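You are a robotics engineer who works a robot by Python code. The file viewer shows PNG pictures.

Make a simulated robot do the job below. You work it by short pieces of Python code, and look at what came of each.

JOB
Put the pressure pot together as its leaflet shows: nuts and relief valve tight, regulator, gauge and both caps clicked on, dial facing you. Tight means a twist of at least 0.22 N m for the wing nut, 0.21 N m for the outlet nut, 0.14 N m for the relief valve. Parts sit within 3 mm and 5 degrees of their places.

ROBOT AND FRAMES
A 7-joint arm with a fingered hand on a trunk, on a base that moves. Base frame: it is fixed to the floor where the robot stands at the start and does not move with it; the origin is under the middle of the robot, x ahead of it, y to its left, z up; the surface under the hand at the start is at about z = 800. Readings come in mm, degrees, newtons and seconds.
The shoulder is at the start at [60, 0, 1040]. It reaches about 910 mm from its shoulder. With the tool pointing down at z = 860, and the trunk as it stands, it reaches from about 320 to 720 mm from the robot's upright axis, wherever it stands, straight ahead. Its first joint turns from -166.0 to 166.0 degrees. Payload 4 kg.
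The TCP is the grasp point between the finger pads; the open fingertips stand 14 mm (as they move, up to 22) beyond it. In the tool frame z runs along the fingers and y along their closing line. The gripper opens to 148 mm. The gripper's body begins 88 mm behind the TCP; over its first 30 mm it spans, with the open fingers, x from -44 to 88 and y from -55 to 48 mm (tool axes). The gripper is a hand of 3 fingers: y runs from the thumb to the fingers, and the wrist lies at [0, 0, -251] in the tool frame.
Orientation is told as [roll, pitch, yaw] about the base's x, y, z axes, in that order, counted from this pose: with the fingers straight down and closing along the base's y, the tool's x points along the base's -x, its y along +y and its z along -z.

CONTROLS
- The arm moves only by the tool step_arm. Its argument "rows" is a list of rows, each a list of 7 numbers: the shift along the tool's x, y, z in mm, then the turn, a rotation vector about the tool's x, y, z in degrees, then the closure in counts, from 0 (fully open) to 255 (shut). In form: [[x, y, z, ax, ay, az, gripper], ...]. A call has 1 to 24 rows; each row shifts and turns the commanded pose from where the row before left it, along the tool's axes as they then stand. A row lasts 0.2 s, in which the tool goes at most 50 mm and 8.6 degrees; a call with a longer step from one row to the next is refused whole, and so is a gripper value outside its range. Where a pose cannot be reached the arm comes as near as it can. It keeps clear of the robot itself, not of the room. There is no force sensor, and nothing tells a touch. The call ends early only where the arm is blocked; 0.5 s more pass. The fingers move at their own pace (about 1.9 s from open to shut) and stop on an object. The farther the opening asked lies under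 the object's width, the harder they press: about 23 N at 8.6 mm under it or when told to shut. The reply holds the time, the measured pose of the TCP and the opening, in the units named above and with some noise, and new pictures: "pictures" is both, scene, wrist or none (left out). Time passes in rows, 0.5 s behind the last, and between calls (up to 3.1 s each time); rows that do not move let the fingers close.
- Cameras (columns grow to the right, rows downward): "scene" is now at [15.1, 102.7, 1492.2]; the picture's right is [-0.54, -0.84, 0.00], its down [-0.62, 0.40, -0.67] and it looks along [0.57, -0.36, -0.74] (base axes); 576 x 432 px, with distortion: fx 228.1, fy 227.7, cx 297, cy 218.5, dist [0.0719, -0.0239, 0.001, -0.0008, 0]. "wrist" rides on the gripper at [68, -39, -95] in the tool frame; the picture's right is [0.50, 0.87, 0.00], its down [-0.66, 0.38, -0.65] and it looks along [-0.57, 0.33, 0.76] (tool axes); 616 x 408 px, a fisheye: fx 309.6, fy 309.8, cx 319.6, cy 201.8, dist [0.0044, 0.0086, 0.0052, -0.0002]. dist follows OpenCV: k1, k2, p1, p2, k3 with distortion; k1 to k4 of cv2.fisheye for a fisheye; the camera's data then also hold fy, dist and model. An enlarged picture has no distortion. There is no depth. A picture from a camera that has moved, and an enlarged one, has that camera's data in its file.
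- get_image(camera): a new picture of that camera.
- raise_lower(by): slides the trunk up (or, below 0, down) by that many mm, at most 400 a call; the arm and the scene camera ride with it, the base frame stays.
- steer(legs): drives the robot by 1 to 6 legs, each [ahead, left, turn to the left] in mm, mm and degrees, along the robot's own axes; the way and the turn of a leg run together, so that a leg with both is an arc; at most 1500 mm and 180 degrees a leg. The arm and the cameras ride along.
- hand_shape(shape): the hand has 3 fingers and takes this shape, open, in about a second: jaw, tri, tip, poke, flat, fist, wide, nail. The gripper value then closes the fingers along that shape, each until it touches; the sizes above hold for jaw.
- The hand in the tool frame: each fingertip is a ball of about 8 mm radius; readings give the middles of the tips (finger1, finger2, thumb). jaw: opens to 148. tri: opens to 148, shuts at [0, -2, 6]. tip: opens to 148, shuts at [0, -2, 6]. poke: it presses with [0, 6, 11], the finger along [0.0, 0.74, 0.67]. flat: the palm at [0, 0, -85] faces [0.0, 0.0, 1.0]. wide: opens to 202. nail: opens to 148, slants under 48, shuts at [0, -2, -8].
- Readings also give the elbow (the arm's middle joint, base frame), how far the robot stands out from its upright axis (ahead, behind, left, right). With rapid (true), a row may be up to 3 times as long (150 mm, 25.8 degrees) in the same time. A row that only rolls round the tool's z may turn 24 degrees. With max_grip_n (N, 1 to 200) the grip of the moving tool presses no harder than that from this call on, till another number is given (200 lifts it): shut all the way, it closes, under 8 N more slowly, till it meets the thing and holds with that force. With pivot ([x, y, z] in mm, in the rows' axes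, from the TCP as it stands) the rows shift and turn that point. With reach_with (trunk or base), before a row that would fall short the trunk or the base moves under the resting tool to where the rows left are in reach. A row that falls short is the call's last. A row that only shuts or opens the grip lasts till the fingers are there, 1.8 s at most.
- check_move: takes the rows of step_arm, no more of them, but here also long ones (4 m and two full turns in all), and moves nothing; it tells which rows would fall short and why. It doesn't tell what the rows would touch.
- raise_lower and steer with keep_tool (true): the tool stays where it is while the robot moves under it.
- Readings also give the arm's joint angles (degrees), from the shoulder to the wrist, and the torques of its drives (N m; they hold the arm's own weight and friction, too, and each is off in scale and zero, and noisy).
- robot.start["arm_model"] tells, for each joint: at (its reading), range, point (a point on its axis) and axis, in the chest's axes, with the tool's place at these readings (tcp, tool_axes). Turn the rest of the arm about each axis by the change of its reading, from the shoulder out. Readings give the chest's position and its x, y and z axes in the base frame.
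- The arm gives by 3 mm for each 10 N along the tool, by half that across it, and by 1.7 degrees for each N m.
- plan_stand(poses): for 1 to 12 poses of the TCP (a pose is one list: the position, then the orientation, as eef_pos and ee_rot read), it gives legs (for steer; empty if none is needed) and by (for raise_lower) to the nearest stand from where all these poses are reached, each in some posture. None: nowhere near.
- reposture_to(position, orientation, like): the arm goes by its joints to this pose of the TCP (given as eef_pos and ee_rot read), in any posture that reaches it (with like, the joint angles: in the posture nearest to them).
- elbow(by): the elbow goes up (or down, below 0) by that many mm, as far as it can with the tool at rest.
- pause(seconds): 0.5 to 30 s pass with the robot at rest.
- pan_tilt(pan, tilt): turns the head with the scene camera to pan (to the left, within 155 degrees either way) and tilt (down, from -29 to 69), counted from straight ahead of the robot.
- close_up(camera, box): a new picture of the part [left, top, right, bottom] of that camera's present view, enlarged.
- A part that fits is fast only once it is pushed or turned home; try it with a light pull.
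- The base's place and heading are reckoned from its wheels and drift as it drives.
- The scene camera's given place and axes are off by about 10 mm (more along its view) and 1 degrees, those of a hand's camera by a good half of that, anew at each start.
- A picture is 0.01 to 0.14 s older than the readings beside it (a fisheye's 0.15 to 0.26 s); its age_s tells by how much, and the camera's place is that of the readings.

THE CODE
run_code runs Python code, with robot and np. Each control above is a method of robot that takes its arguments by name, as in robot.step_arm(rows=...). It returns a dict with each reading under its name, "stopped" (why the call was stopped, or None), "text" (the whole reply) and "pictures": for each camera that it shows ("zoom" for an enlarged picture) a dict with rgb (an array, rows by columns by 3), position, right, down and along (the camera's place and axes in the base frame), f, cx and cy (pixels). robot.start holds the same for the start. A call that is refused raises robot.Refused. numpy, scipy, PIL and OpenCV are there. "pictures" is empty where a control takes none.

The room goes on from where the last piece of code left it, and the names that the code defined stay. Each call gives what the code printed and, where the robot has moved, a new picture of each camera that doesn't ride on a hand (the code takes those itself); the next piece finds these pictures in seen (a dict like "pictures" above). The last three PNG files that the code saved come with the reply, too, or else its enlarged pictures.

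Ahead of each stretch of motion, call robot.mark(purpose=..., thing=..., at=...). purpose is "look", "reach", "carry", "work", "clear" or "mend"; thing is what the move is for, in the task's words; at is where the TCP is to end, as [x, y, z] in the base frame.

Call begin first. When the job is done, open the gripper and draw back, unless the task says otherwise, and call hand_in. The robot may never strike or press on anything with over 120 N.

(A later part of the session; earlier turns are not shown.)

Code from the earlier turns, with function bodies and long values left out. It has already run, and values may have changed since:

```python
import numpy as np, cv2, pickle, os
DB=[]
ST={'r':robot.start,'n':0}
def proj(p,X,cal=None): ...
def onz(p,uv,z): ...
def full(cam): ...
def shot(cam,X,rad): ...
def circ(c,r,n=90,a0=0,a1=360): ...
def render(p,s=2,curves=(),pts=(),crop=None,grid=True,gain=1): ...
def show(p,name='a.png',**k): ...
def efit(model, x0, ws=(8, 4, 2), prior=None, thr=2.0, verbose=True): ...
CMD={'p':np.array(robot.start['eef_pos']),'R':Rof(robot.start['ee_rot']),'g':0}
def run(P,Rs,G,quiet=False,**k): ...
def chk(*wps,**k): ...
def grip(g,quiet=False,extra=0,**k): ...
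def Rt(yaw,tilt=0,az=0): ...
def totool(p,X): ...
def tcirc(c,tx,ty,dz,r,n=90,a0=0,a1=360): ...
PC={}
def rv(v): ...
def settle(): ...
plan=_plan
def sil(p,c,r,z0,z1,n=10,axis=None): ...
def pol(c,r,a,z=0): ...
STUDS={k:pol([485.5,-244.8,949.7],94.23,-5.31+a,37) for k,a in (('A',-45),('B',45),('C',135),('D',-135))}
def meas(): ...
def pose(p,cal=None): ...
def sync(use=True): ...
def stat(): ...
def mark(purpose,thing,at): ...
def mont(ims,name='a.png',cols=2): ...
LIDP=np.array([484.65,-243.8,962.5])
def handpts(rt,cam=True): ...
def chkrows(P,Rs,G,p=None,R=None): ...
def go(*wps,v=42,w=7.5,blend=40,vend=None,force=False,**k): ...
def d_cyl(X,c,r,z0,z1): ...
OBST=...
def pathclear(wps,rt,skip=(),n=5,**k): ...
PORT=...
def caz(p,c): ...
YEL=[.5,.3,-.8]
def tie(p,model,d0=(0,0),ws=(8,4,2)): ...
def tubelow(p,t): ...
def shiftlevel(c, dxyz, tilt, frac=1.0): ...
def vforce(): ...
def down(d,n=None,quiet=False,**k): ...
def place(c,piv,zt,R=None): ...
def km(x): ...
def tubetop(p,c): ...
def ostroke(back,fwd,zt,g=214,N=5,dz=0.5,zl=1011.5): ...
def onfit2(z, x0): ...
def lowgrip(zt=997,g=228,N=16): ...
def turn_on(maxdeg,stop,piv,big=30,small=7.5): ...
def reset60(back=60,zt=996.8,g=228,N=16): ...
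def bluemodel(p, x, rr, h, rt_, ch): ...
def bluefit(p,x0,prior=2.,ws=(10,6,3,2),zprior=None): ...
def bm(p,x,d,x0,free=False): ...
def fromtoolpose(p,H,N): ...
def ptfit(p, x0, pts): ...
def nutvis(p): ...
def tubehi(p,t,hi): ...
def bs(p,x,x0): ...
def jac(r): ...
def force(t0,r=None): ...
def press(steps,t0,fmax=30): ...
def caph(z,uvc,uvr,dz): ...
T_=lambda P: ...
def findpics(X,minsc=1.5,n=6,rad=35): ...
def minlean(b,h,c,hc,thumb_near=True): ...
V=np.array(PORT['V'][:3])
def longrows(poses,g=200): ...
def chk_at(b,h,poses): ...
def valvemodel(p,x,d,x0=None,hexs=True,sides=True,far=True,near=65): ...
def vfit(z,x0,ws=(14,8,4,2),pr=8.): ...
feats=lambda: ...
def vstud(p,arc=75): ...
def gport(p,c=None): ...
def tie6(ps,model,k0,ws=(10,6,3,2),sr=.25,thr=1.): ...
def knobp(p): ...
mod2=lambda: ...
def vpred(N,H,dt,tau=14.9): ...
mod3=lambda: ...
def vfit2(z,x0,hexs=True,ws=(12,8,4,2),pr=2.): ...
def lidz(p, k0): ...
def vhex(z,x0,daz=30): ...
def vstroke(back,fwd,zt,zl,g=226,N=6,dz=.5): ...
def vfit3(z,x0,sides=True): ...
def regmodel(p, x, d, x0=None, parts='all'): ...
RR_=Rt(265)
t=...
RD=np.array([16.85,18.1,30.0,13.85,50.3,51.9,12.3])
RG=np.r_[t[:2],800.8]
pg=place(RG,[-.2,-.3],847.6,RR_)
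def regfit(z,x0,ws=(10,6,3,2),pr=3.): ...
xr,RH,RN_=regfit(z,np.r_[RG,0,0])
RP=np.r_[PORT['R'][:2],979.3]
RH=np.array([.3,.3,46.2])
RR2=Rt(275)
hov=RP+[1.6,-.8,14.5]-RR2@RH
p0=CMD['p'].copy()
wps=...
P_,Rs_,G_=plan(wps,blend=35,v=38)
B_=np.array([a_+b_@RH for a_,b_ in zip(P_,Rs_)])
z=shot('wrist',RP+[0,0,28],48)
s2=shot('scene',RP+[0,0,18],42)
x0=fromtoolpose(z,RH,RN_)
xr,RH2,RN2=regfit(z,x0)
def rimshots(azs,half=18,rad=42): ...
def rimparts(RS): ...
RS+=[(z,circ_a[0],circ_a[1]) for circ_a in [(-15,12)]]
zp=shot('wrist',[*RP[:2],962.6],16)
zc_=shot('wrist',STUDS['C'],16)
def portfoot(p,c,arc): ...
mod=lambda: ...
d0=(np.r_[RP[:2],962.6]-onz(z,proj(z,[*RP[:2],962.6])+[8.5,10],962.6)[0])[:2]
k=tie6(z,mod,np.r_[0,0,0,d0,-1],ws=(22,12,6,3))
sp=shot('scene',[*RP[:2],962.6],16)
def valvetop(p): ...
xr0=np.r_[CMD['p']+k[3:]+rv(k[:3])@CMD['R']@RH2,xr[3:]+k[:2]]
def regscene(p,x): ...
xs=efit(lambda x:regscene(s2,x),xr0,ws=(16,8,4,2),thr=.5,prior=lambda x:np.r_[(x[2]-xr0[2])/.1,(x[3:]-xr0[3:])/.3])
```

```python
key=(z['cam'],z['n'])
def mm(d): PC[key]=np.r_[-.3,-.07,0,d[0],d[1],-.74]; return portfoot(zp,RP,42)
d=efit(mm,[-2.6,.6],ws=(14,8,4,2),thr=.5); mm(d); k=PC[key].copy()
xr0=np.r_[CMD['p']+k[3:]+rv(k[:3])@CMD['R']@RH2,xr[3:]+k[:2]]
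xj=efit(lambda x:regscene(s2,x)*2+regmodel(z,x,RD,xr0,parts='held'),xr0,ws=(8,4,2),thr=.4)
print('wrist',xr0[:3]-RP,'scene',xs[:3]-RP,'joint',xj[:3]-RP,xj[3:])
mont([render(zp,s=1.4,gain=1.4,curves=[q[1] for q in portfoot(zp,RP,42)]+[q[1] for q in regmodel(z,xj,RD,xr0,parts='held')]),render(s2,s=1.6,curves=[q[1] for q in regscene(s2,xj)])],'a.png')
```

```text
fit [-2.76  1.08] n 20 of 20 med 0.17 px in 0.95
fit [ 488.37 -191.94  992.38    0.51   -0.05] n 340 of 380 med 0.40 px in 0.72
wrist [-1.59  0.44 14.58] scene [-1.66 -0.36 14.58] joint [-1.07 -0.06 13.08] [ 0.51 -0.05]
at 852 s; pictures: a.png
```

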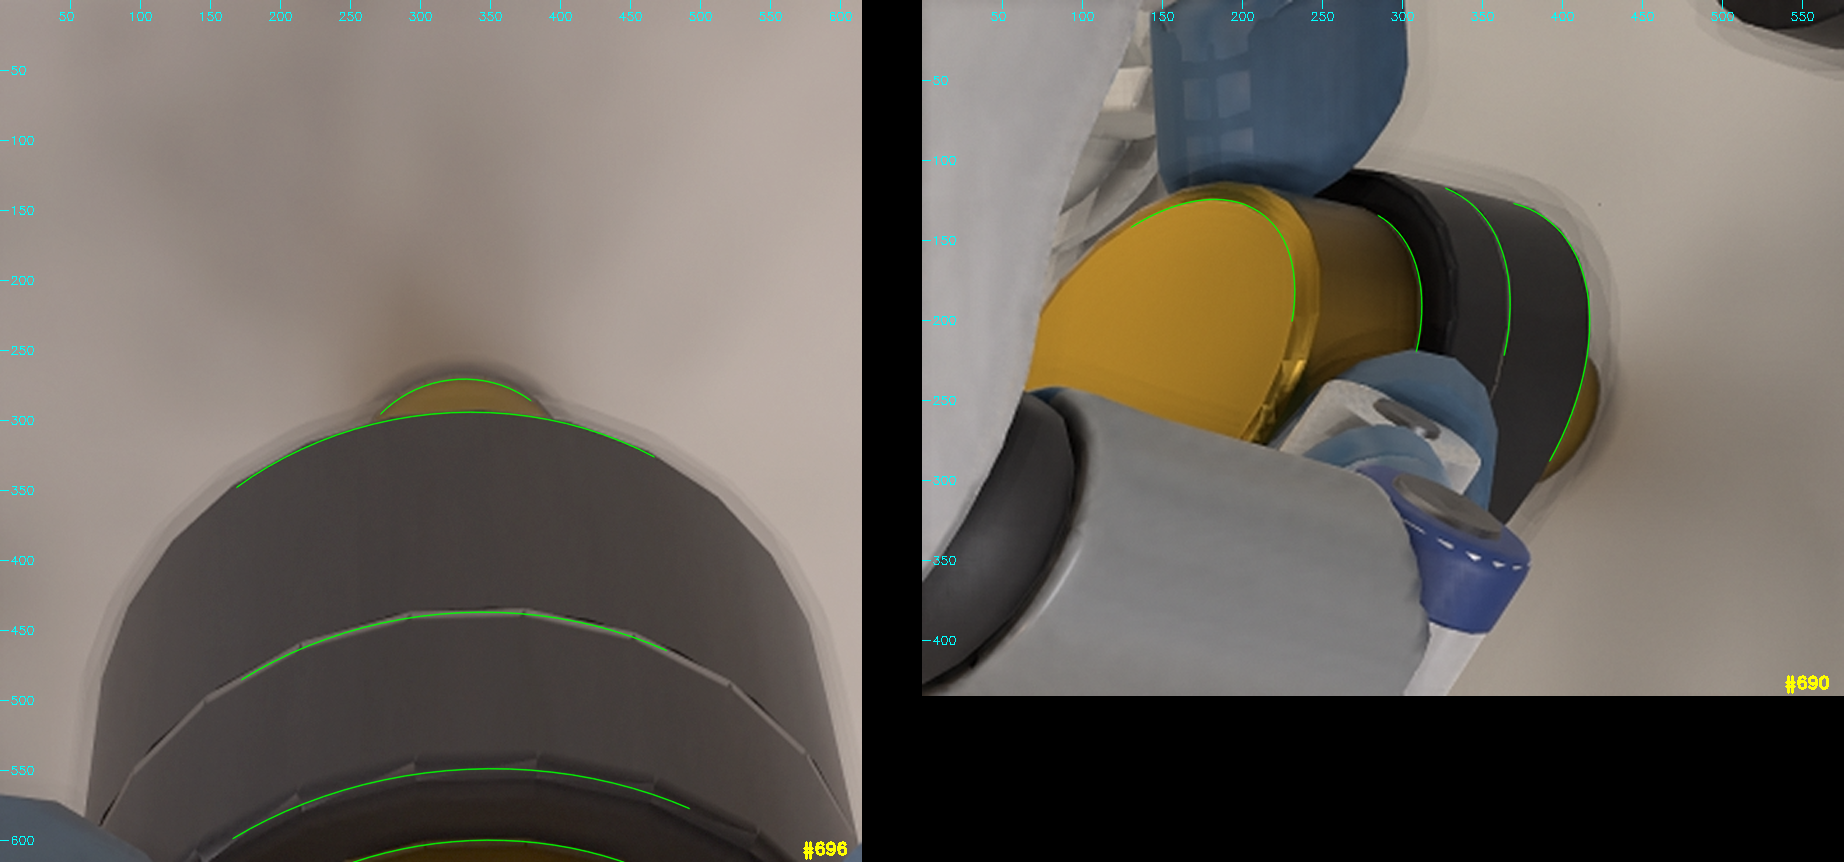

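```python
t0=np.array(ST['r']['joint torques']); ZH=CMD['p'][2]
c=CMD['p']+CMD['R']@RH2; p1,R1=shiftlevel(c,np.array([1.15,0,0]),(.45,-.1))
run(np.array([p1+[0,0,-d] for d in (3,7,10.5,12.5,14.3,16.3,19,22)]),[R1]*8,[232]*8,quiet=True); F=force(t0); print(F)
if F[2]<4: press([3,2.5,2],t0,4)
z=shot('wrist',RP+[0,0,10],42); s2=shot('scene',RP+[0,0,5],42); print(ZH-CMD['p'][2])
x0=fromtoolpose(z,RH2,RN2); xr,RH3,RN3=regfit(z,x0)
mont([render(z,s=1.4,gain=1.5),render(s2,s=1.6)],'a.png')
```

```text
[ 0.2   0.19 -1.1   0.03]
z 1015.1 F [-0.2 -0.   0.9] err [-0.5 -0.1  1.5] [[15.8, 8.4, 4.9], [-16.7, 9.5, 5.3], [-0.5, -20.7, 5.4]]
z 1012.6 F [ 0.1  0.4 -0.9] err [-0.5  0.4  0.8] [[15.8, 8.4, 4.9], [-16.7, 9.5, 5.3], [-0.5, -20.7, 5.4]]
z 1010.6 F [-0.1  0.1 -0.4] err [0.4 1.  1.3] [[15.8, 8.4, 4.9], [-16.7, 9.5, 5.3], [-0.5, -20.7, 5.4]]
29.495272423905362
fit [ 491.58 -192.3   965.12    0.02   -0.02] n 157 of 180 med 0.31 px in 0.71
tool bottom [ 0.8  -0.12 45.45] axis [-0.01 -0.   -1.  ]
at 855 s; pictures: scene, a.png
```

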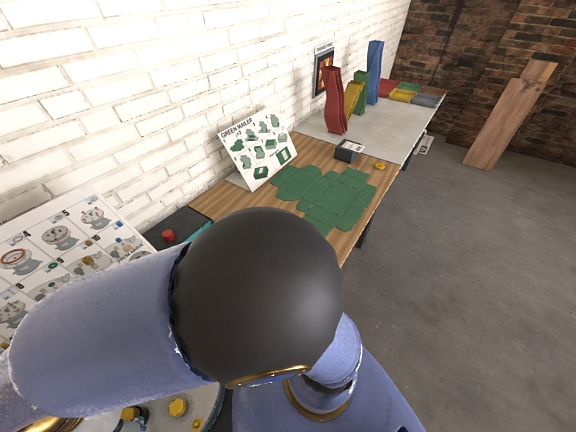

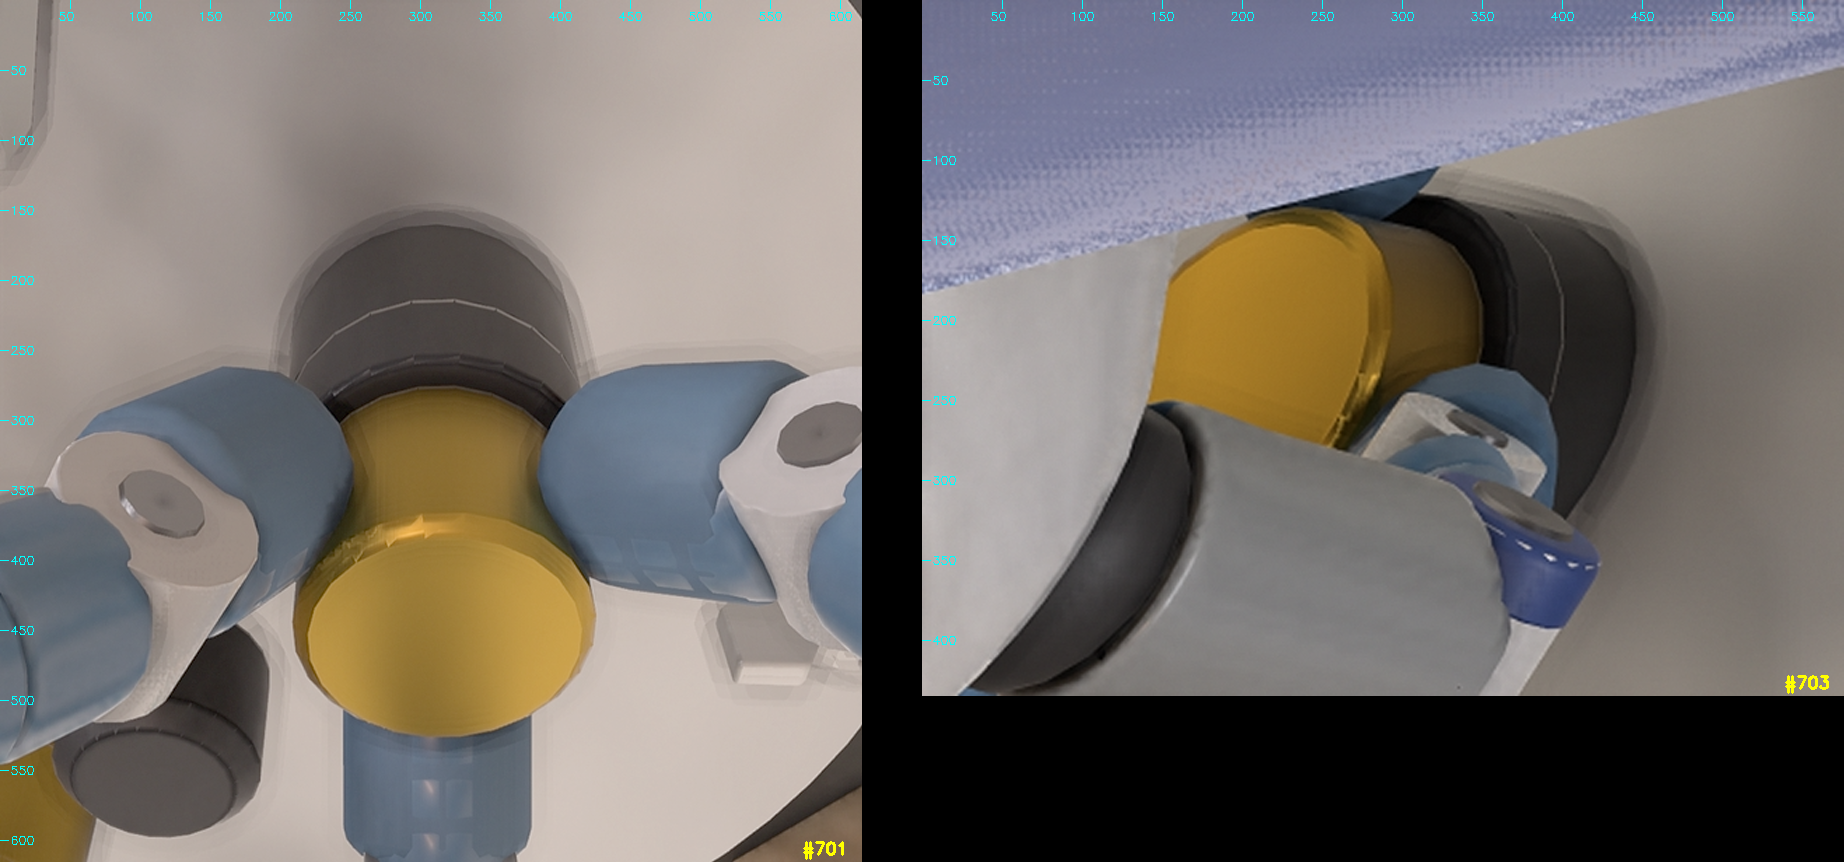

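```python
mark('work','regulator',CMD['p']+[0,0,-6])
def regh():
    s2=shot('scene',(RP+V)/2+[0,0,5],70); d=tie_q(s2,lambda:valvetop(s2))
    x00=np.r_[RP[:2],963,0,0]; a=caz(s2,x00)
    m=lambda h:[(s2,circ([RP[0],RP[1],h[0]],16.85,30,a-10,a+70),0),(s2,circ([RP[0],RP[1],h[0]+30],13.85,20,a+15,a+70),0,YEL)]
    return round(efit(m,[963.],ws=(6,3,2),thr=.5,verbose=False)[0],2),s2
def tie_q(p,model,d0=(0,0),ws=(6,3,2)):
    k_=(p['cam'],p['n'])
    def m(d): PC[k_]=np.r_[0,0,0,d[0],d[1],0]; return model()
    d=efit(m,d0,ws=ws,verbose=False); m(d); return d
print('h',regh()[0])
for d in (2,2,2,2,2):
    down(d,quiet=True,max_grip_n=23); F=force(t0); h,s2=regh()
    print('z %.1f'%CMD['p'][2],'F',np.round(F[:3],1),'err',np.round(meas()[0]-CMD['p'],1),'h',h,ST['r']['fingertips'])
    if F[2]>19: break
z=shot('wrist',RP+[0,0,10],42); mont([render(z,s=1.4,gain=1.5),render(s2,s=1.6,curves=[circ([RP[0],RP[1],h],16.85)]+[q[1] for q in valvetop(s2)])],'a.png')
```

```text
h 964.88
z 1008.6 F [-0.5  0.8  3.2] err [0.2 0.5 2.6] h 963.8 [[16.4, 9.2, 3.6], [-15.9, 9.2, 6.1], [-0.2, -18.9, 3.5]]
z 1006.6 F [-0.3 -0.7  7.8] err [0.2 0.7 4.2] h 963.9 [[16.4, 9.2, 3.6], [-15.9, 9.2, 6.1], [-0.2, -18.9, 3.5]]
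z 1004.6 F [-0.5 -0.5  8.7] err [-1.   0.4  4.1] h 962.68 [[16.4, 9.2, 3.6], [-15.9, 9.2, 6.1], [-0.2, -18.9, 3.5]]
z 1002.6 F [-0.4 -0.7 14.9] err [-1.1  0.5  5.8] h 962.66 [[16.4, 9.2, 3.6], [-15.9, 9.2, 6.1], [-0.2, -18.9, 3.5]]
z 1000.6 F [-0.5 -0.5 19.1] err [-1.3  1.   8. ] h 962.61 [[16.4, 9.2, 3.6], [-15.9, 9.2, 6.1], [-0.2, -18.9, 3.5]]
at 858 s; pictures: scene, a.png
```

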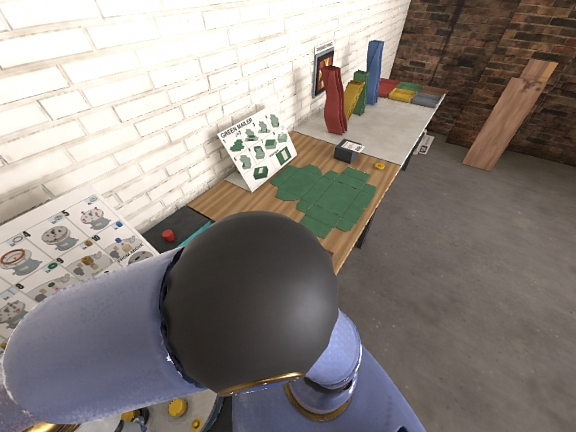

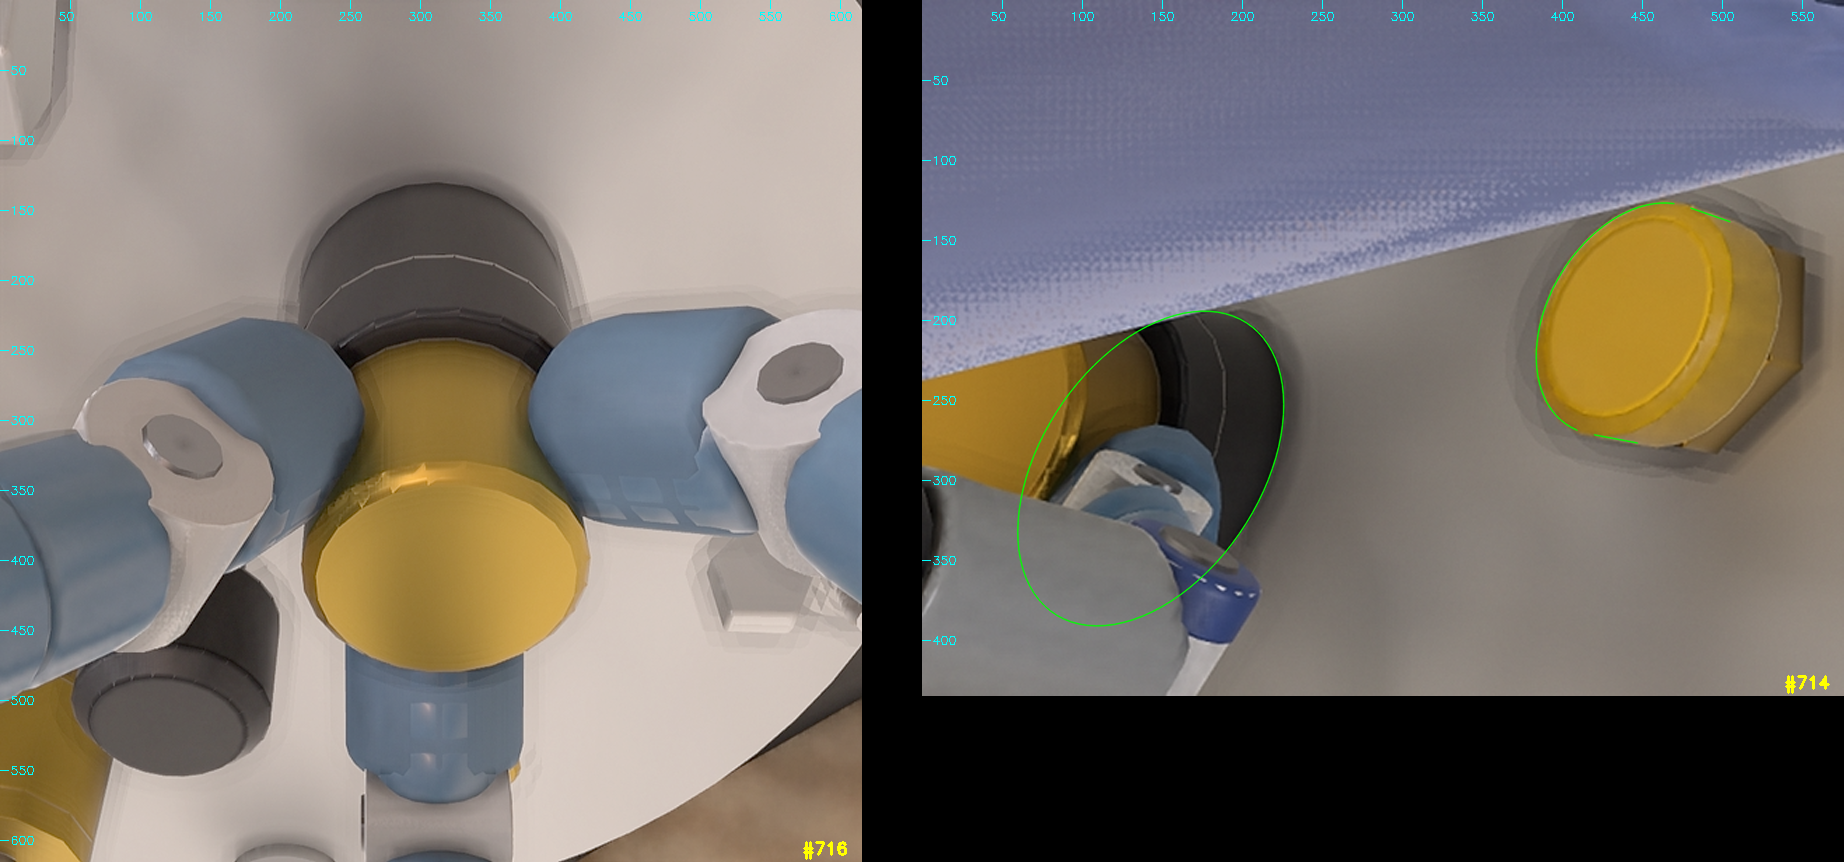

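```python
for d in (-8,-2,-1.5):
    down(d,quiet=True); F=force(t0); h,s2=regh()
    print('z %.1f'%CMD['p'][2],'F',np.round(F[:3],1),'err',np.round(meas()[0]-CMD['p'],1),'h',h,ST['r']['fingertips'])
    if F[2]<-5: break
ims=findpics([587,-503,845],1,n=24,rad=55); mont(ims,'a.png',6)
```

```text
z 1008.6 F [-0.6  3.2 -2.6] err [-1.8  0.2  0.3] h 962.67 [[16.4, 9.2, 3.6], [-15.9, 9.2, 6.1], [-0.2, -18.9, 3.5]]
z 1010.6 F [-0.1  1.4 -6.6] err [-1.7  0.3 -1.4] h 962.63 [[16.4, 9.2, 3.6], [-15.9, 9.2, 6.1], [-0.2, -18.9, 3.5]]
[(6.2, 133), (3.0, 294), (2.5, 567), (2.5, 150), (2.5, 641), (2.4, 497), (2.4, 648), (2.4, 147), (2.4, 129), (2.4, 132), (2.4, 501), (2.4, 569), (2.4, 573), (2.4, 577)]
at 859 s; pictures: scene, a.png
```

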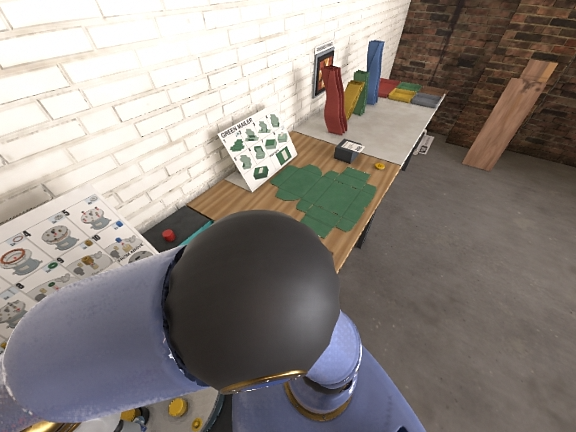

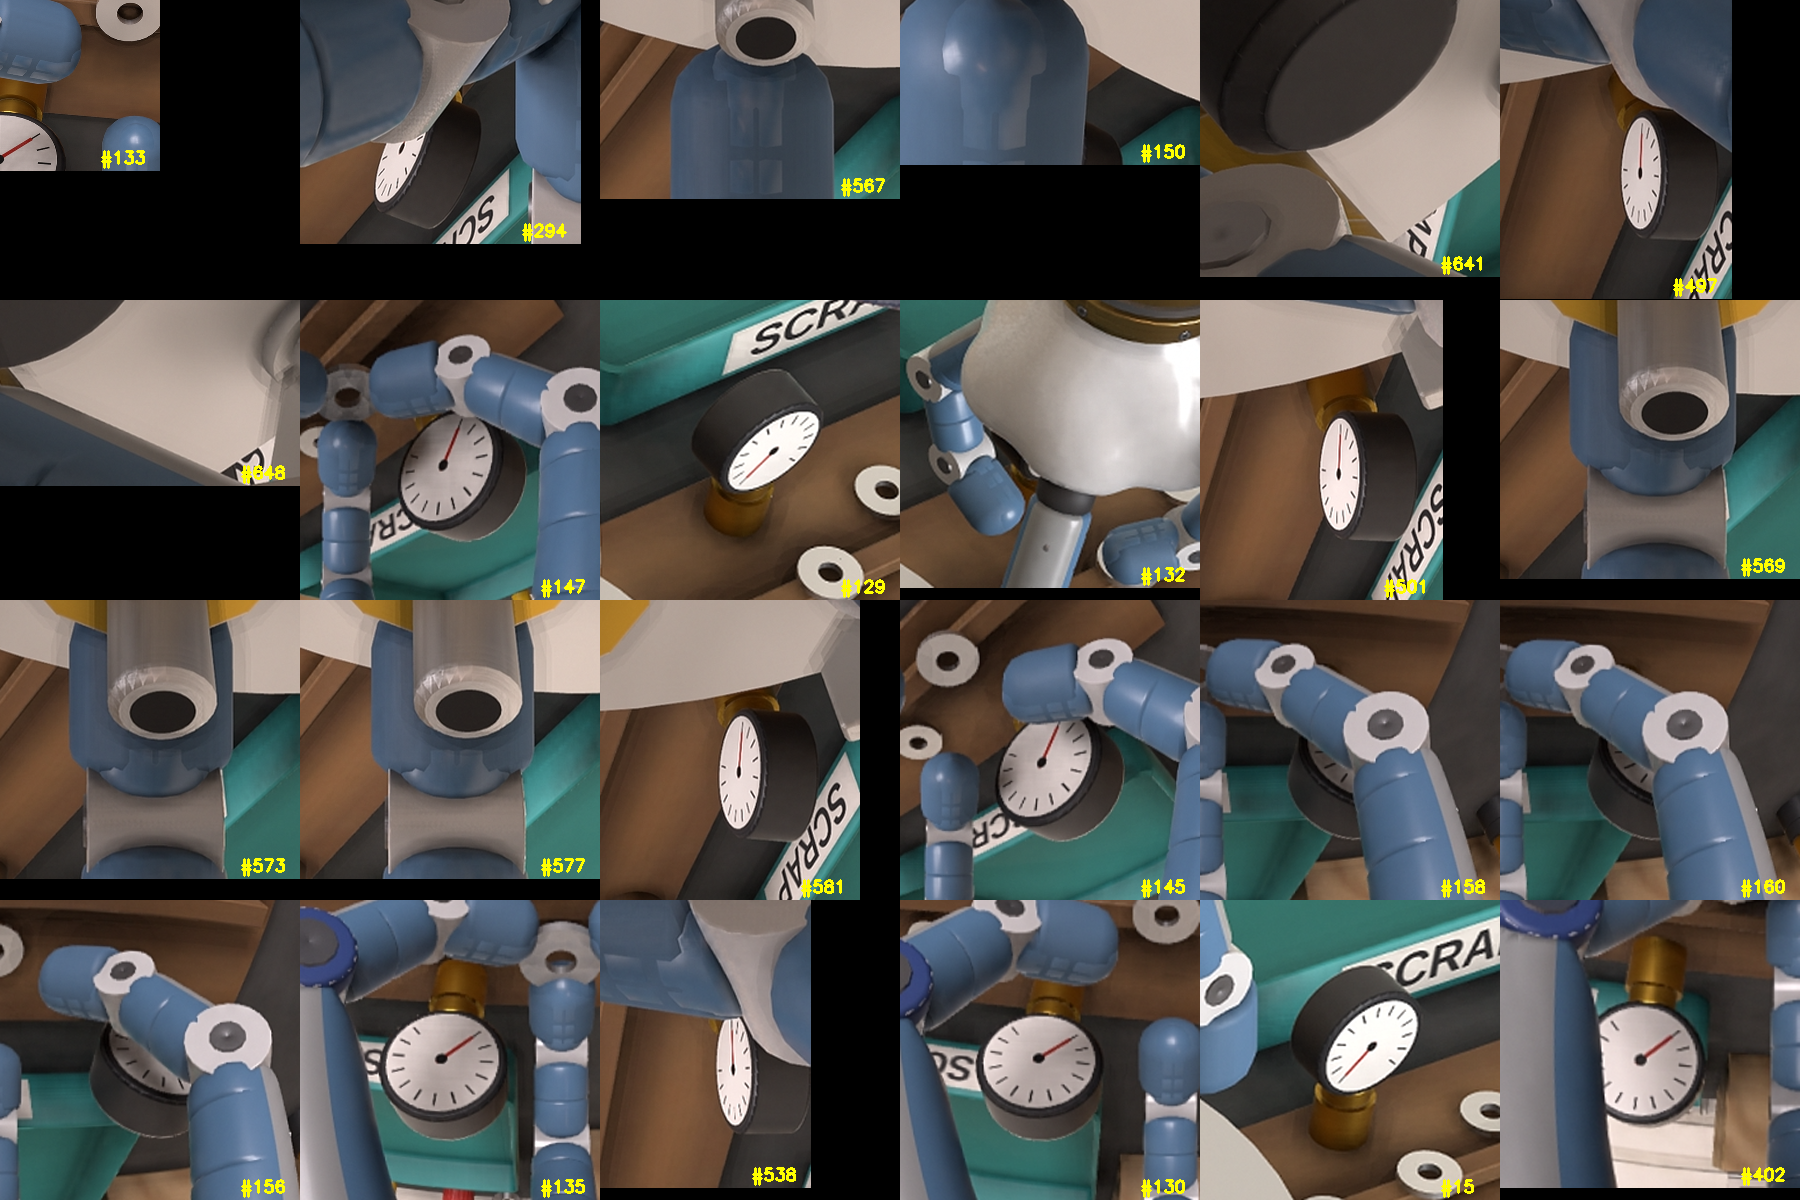

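```python
OBST['reg']=(RP[:2],17,963,993); OBST['reg2']=(RP[:2],14,993,1015); OBST.pop('R'); OBST.pop('tray')
GA=np.array([587.2,-503.3,806.]); RGa=Rt(324.5)
mark('clear','regulator',CMD['p']+[0,0,45])
p0=CMD['p'].copy(); Rc=CMD['R'].copy()
run([p0+[0,0,-2.5]]*2,[Rc]*2,[232,190],quiet=True)
wps=[(p0+[0,0,52],Rc,184),([560,-330,1075],Rt(295),170),([587,-480,1000],Rt(320),155),(GA+[0,0,125],RGa,150),(GA+[0,0,86],RGa,150)]
print(pathclear(wps,None,skip=('gauge',),blend=35)); print(chk(*wps,blend=35))
mark('reach','gauge',GA+[0,0,24])
go(*wps,blend=35,vend=5); settle(); sync()
z=shot('wrist',GA+[0,0,36],50); s2=shot('scene',GA+[0,0,36],55)
mont([render(z,s=1.5,gain=1.4),render(s2,s=1.6,gain=1.3)],'a.png')
s_=shot('scene',[486,-245,985],120); show(s_,'b.png',s=2)
```

```text
14 [(5.7, 'reg2'), (23.1, 'reg'), (23.5, 'knob'), (33.3, 'wnC'), (34.6, 'tube')]
[(5.7, 'reg2'), (23.1, 'reg'), (23.5, 'knob'), (33.3, 'wnC'), (34.6, 'tube')]
14 rows: every row is in reach
fingertips at the last pose, as now bent (base frame): [[575.0, -485.0, 888.0], [611.0, -510.0, 887.0], [571.0, -528.0, 888.0]]
None
t 863.8 pos [ 588.11 -503.18  894.  ] rot [ -0.1    0.3  -35.76] err [0.91 0.12 2.  ] [ 0.09  0.3  -0.26] gap 59.8 g 150 
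  q [-49.0, 30.0, -37.4, 122.1, 29.7, 37.4, -93.1] tq [0.71, -11.3, -2.2, -4.07, 0.0, -0.02, -0.03] 
  tips [[32.7, 19.3, 5.7], [-32.8, 19.3, 6.1], [0.1, -38.3, 5.6]] chest [164.8, -390.8, 1105.0]
at 864 s; pictures: scene, a.png, b.png
```

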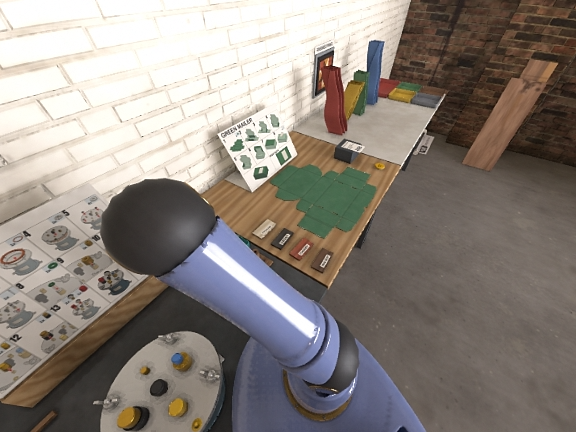

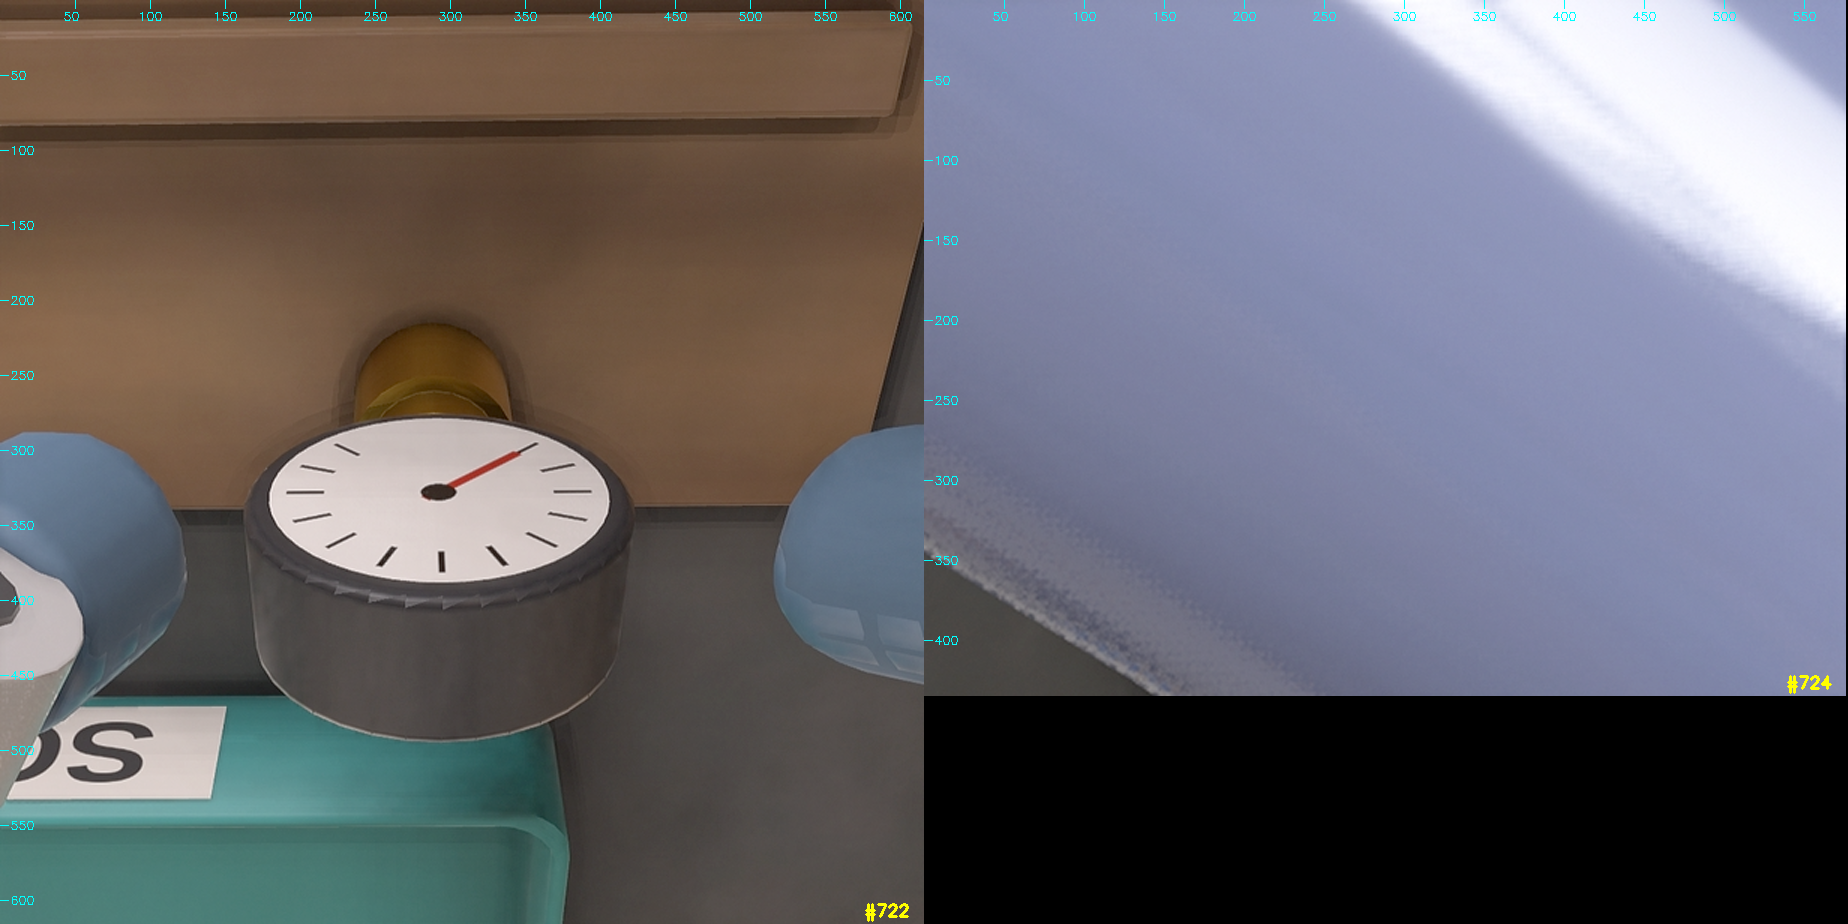

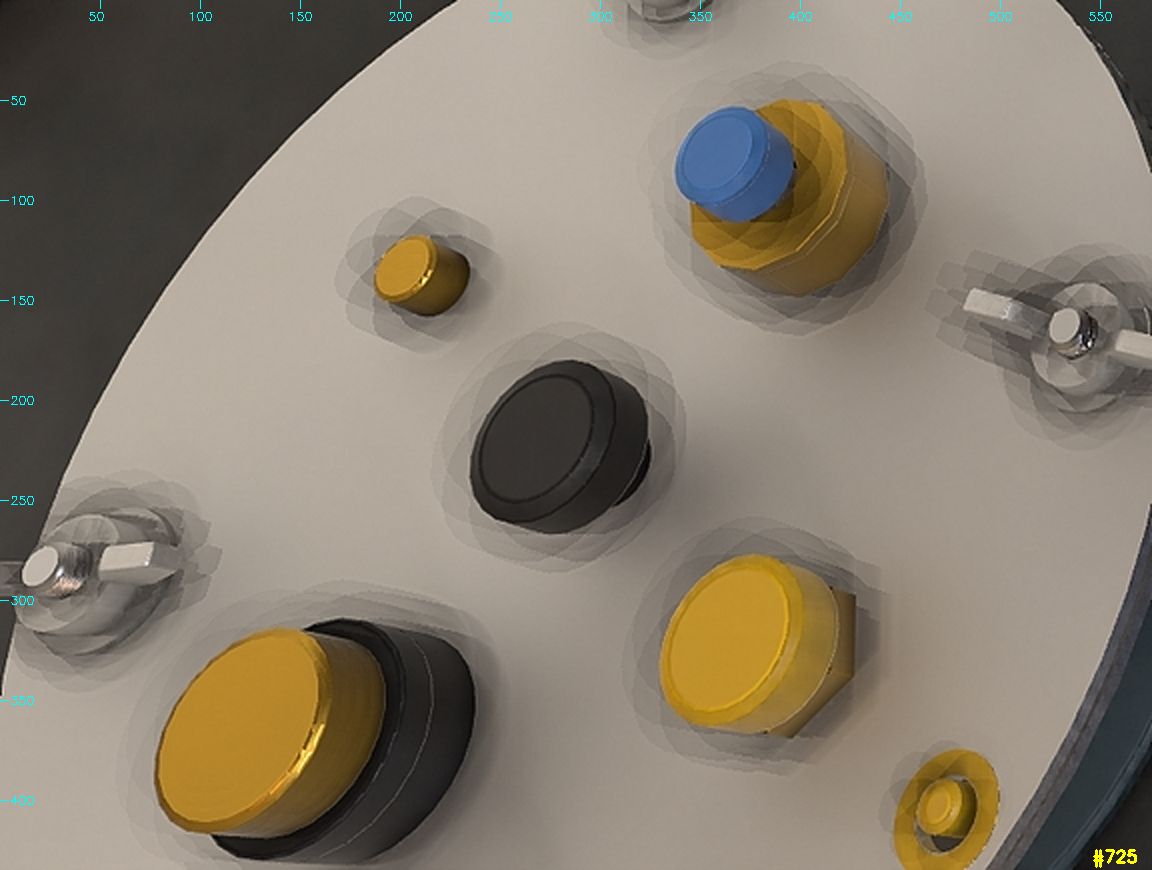

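```python
def gframe(x):
    Q=rv([x[3],x[4],0])@rv([0,0,x[5]]); return lambda P:x[:3]+np.atleast_2d(P)@Q.T
def vcirc(xf,h,r,n=60,a0=0,a1=360):
    a=np.radians(np.linspace(a0,a1,n)); return np.c_[np.full(n,xf),r*np.sin(a),h+r*np.cos(a)]
def gaugemodel(p,x,d,x0=None,sock=80,back=True,dial=(0,360)):
    rd,xf,hd,xb,rh,rs,hs=d; x0=x if x0 is None else x0; f=gframe(x); a=caz(p,x0)-x0[5]
    out=[(p,f(vcirc(xf,hd,rd,60,*dial)),0)]
    if back: out+=[(p,f(vcirc(xb,hd,rh,30,-55,55)),0)]
    if sock: out+=[(p,f(circ([0,0,0],rs,24,a-sock,a+sock)),0,YEL),(p,f(circ([0,0,hs],rs,20,a-min(sock,45),a+min(sock,45))),0)]
    return out
GD=np.array([18.5,9.6,49,-9.5,21,10,18.])
pics=[z,DB[402],DB[135],DB[129],DB[15]]
ims=[]
for p_ in pics:
    uv=proj(p_,GA+[0,0,34])[0]; sc=p_['f']/np.linalg.norm(pose(p_)[0]-GA); h_=int(48*sc)
    im=render(p_,s=600/(2*h_),crop=[uv[0]-h_,uv[1]-h_,uv[0]+h_,uv[1]+h_],gain=1.4,curves=[q[1] for q in gaugemodel(p_,np.r_[GA,0,0,174.5],GD)]); ims.append(im)
mont(ims,'a.png',3)
```

```text
at 864 s; pictures: a.png
```

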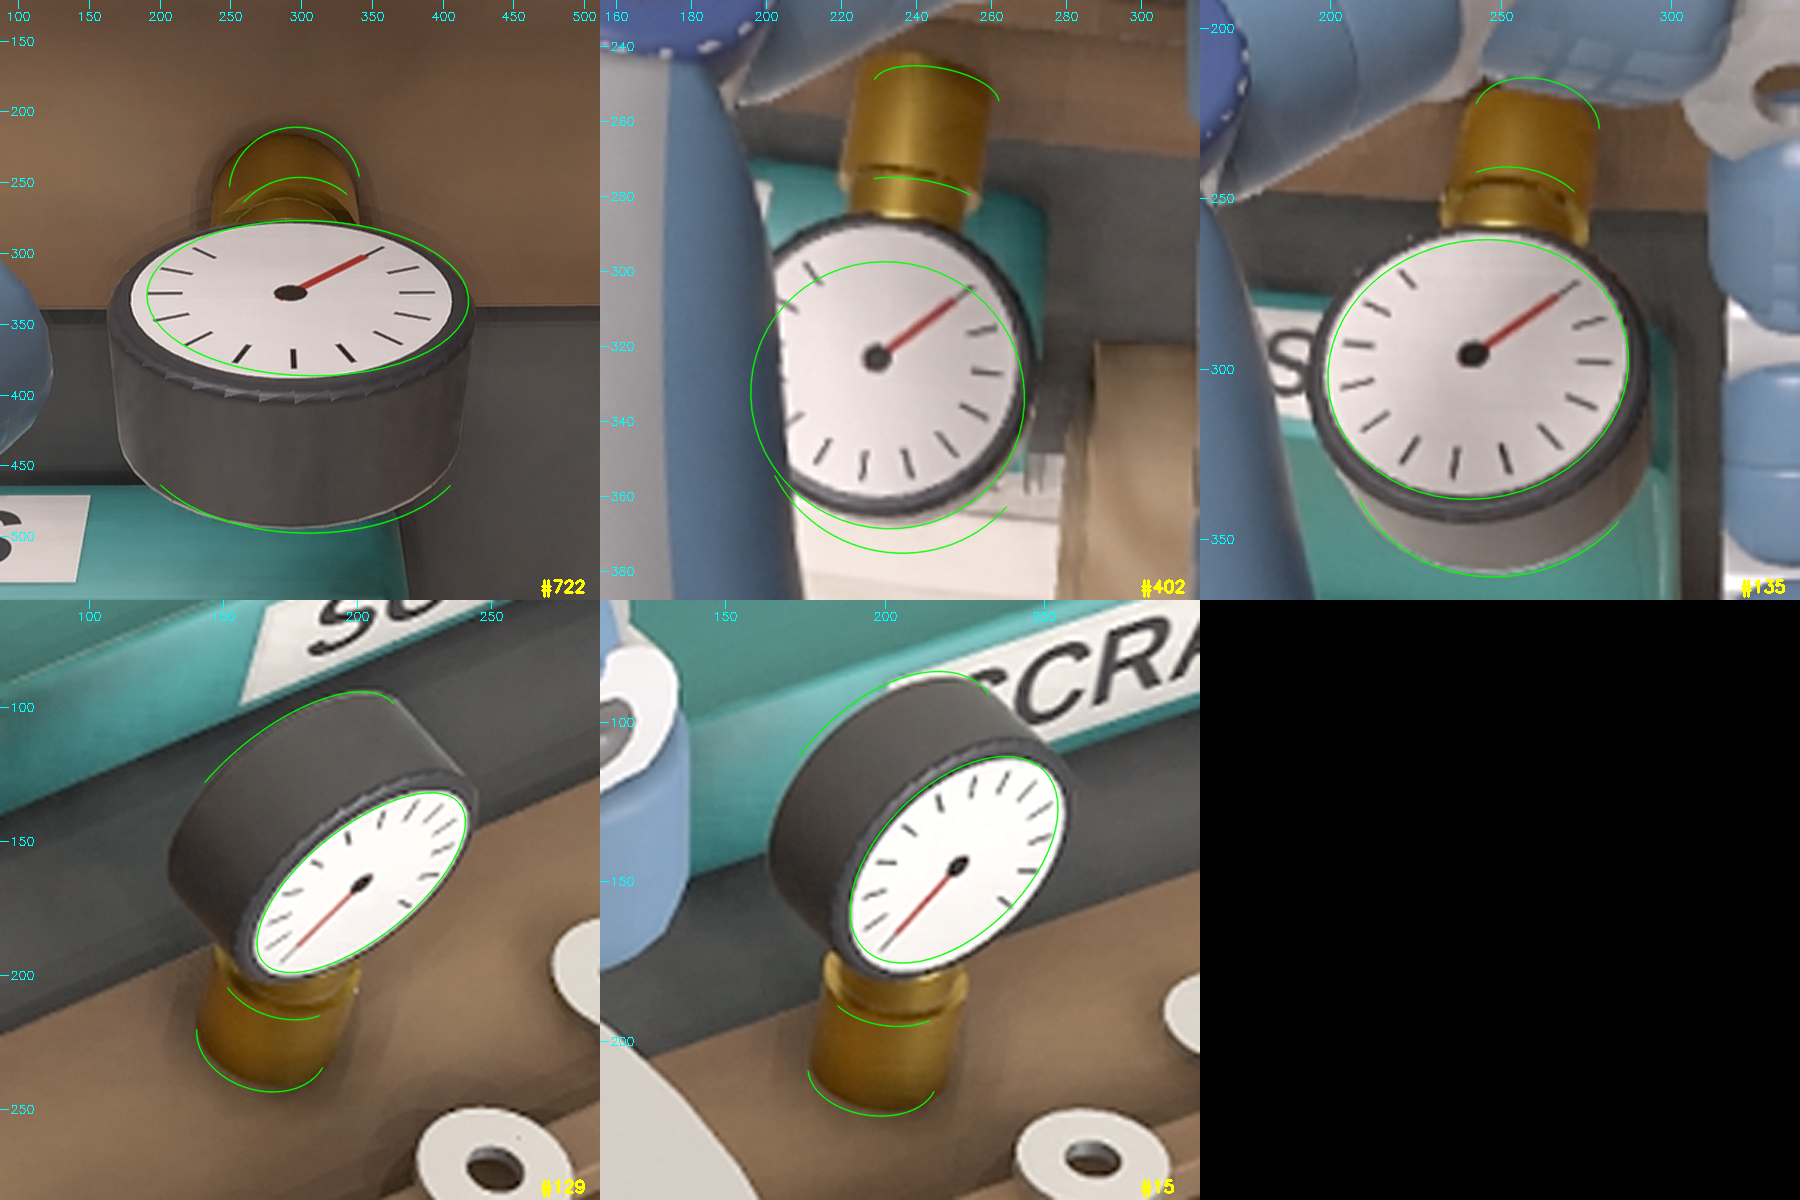

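```python
c0=onz(z,np.array([[293.,331]]),855.5)[0]; g0=np.r_[c0[:2]+9.6*np.array([.995,-.096]),806.5,0,0,174.5]; print(g0)
ps=[z,DB[129],DB[15],DB[135]]
def m(t):
    out=gaugemodel(z,np.r_[t[0:3],0,0,t[3]],t[4:11],g0,sock=70)
    for i,p_ in enumerate(ps[1:]): out+=gaugemodel(p_,np.r_[t[11+2*i:13+2*i],806,0,0,t[3]],t[4:11],np.r_[GA,0,0,174.5],sock=0 if i==2 else 70)
    return out
t=efit(m,np.r_[g0[:3],174.5,GD,GA[:2],GA[:2],GA[:2]],ws=(8,4,2),thr=.6,prior=lambda t:[(t[2]-806.8)/.4,(t[5]+t[7])/1.])
GD=t[4:11]; gx=np.r_[t[:3],0,0,t[3]]
show(z,'a.png',s=2.4,crop=[130,170,460,530],gain=1.4,curves=[q[1] for q in gaugemodel(z,gx,GD)])
def headclear(zb,rt_):
    Hh=handpts(rt_,cam=False)[:45]; X=Hh[:,:3]@RGa.T+[0,0,zb+6]; X=X@rv([0,0,gx[5]])
    dr=np.hypot(X[:,1],X[:,2]-GD[2])-21; dx=np.abs(X[:,0])-10; return round(float(np.min(np.where((dr>0)&(dx>0),np.hypot(dr,dx),np.maximum(dr,dx))-Hh[:,3])),1)
for zb in (70,60,50,40,32,24,14): print(zb,[headclear(zb,r_) for r_ in (18,22,26,30,34,38)])
```

```text
[ 587.73 -505.09  806.5     0.      0.    174.5 ]
fit [ 589.62 -505.18  803.96  175.     19.2     9.25   46.15   -9.13   21.99   10.72   17.83  588.32 -505.29  588.14 -505.58  590.08 -504.82] n 483 of 492 med 0.21 px in 0.86
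70 [-0.8, 1.2, 3.9, 6.8, 10.0, 13.3]
60 [-8.5, -5.6, -2.1, 1.5, 5.2, 8.9]
50 [-9.4, -7.5, -4.9, -1.1, 2.8, 6.8]
40 [-9.4, -7.5, -4.6, -0.8, 3.1, 7.1]
32 [-8.3, -5.4, -2.0, 1.6, 5.3, 9.0]
24 [-3.7, -0.6, 2.7, 5.7, 9.0, 12.4]
14 [2.3, 5.5, 8.6, 11.8, 15.0, 18.2]
at 864 s; pictures: a.png
```

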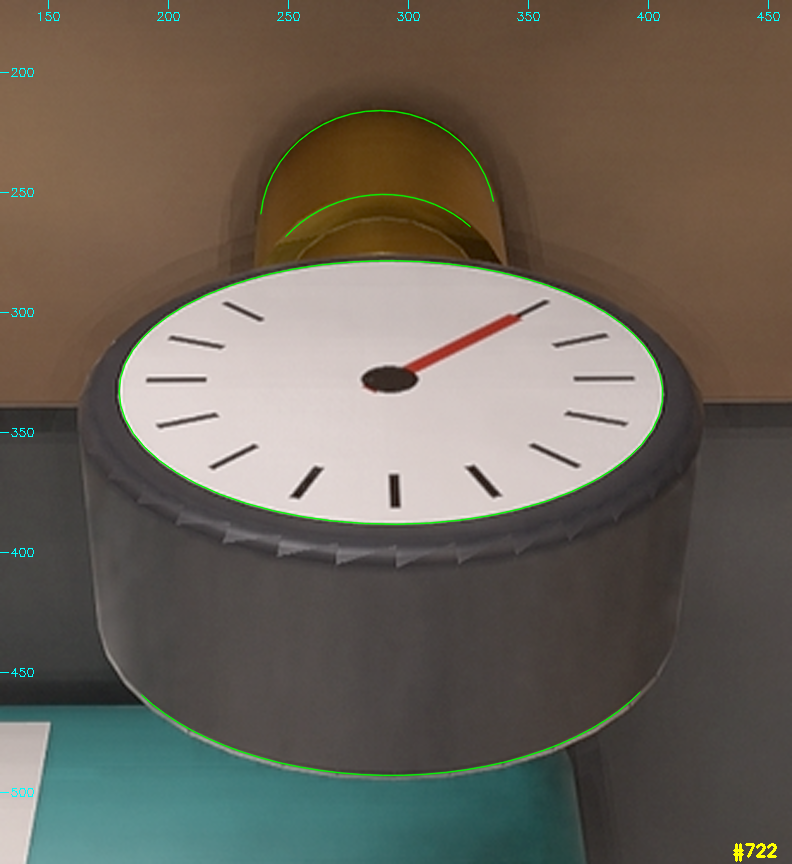

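```python
zA=z; GA=np.array([588.6,-505.15,806.]); RGa=Rt(325)
pg=place(GA,[-.2,-.2],830.5,RGa)
go((pg+[0,0,48],RGa,150),(pg+[0,0,20],RGa,152),(pg,RGa,184),v=14,vend=3,blend=6,quiet=True); settle(); sync(); stat()
zB=shot('wrist',GA+[0,0,34],56)
def m(t): return gaugemodel(zA,np.r_[t[0:3],0,0,t[3]],t[4:11],gx,sock=70)+gaugemodel(zB,np.r_[t[0:3]+[t[11],t[12],0],0,0,t[3]],t[4:11],gx,sock=55)
show(zB,'a.png',s=1.5,gain=1.4,curves=[q[1] for q in gaugemodel(zB,gx,GD)])
```

```text
t 866.6 pos [ 588.93 -505.17  831.8 ] rot [  0.2    0.   -34.76] err [ 0.27 -0.28  1.16] [ 0.16 -0.1   0.22] gap 41.5 g 184 
  q [-40.5, 37.6, -27.6, 122.3, 36.9, 28.4, -100.5] tq [0.15, -13.28, -2.26, -3.54, -0.05, 0.05, -0.01] 
  tips [[24.2, 14.7, 5.1], [-25.1, 13.8, 5.5], [0.2, -27.7, 6.6]] chest [164.7, -390.8, 1105.0]
at 867 s; pictures: scene, a.png
```

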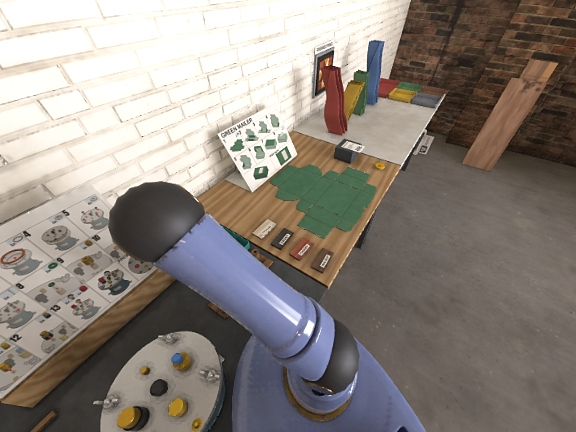

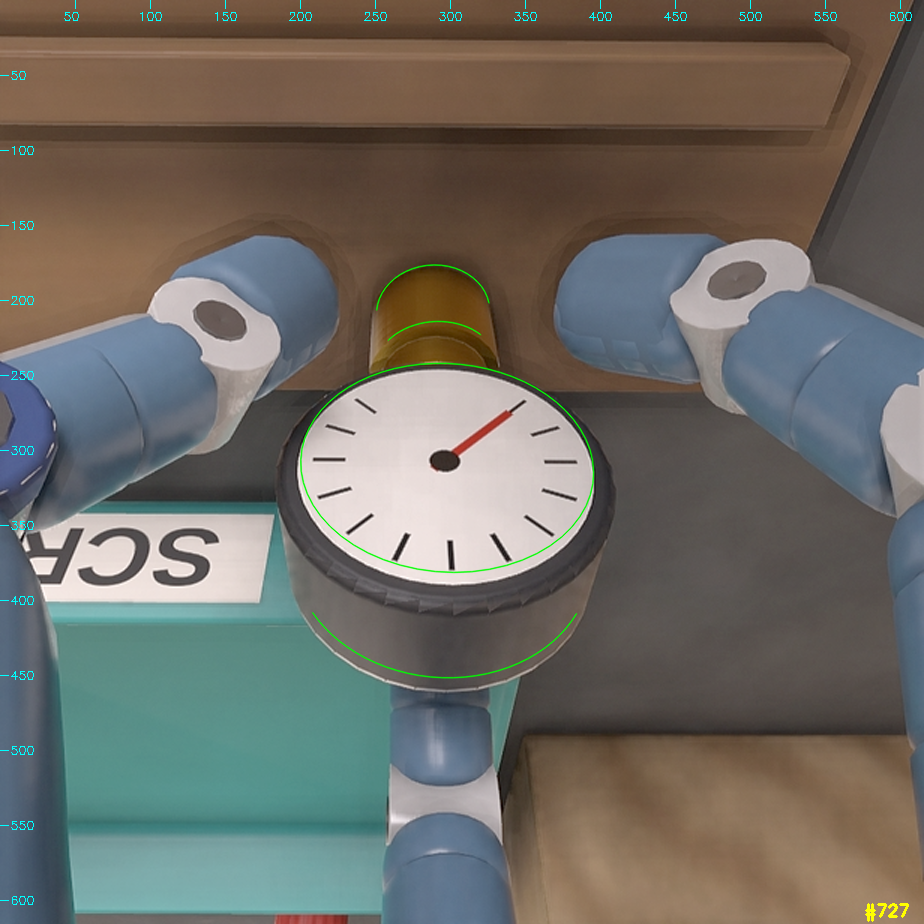

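```python
g0=np.r_[588.3,-505.15,805.5,0,0,175]
def m(t): return gaugemodel(zA,np.r_[t[0:3],0,0,t[3]],t[4:11],g0,sock=70)+gaugemodel(zB,np.r_[t[0:3]+[0,t[11],0],0,0,t[3]],t[4:11],g0,sock=55)
t=efit(m,np.r_[g0[:3],175,18.8,9.2,48.3,-9.2,21.6,10.5,17.8,0],ws=(12,8,4,2),thr=.6,prior=lambda t:[(t[5]+t[7])/.5,t[11]])
GD=t[4:11]; gx=np.r_[t[:3],0,0,t[3]]; print(totool(zB,gx[:3]))
mont([render(p_,s=2.2,crop=[130,140,460,530],gain=1.4,curves=[q[1] for q in m(t) if q[0] is p_]) for p_ in (zA,zB)],'a.png')
```

```text
fit [ 588.43 -505.18  806.98  174.94   18.71    9.85   46.48   -7.79   21.74   10.62   21.59   -0.31] n 255 of 268 med 0.22 px in 0.82
[ 0.02 -0.37 23.67]
at 867 s; pictures: a.png
```

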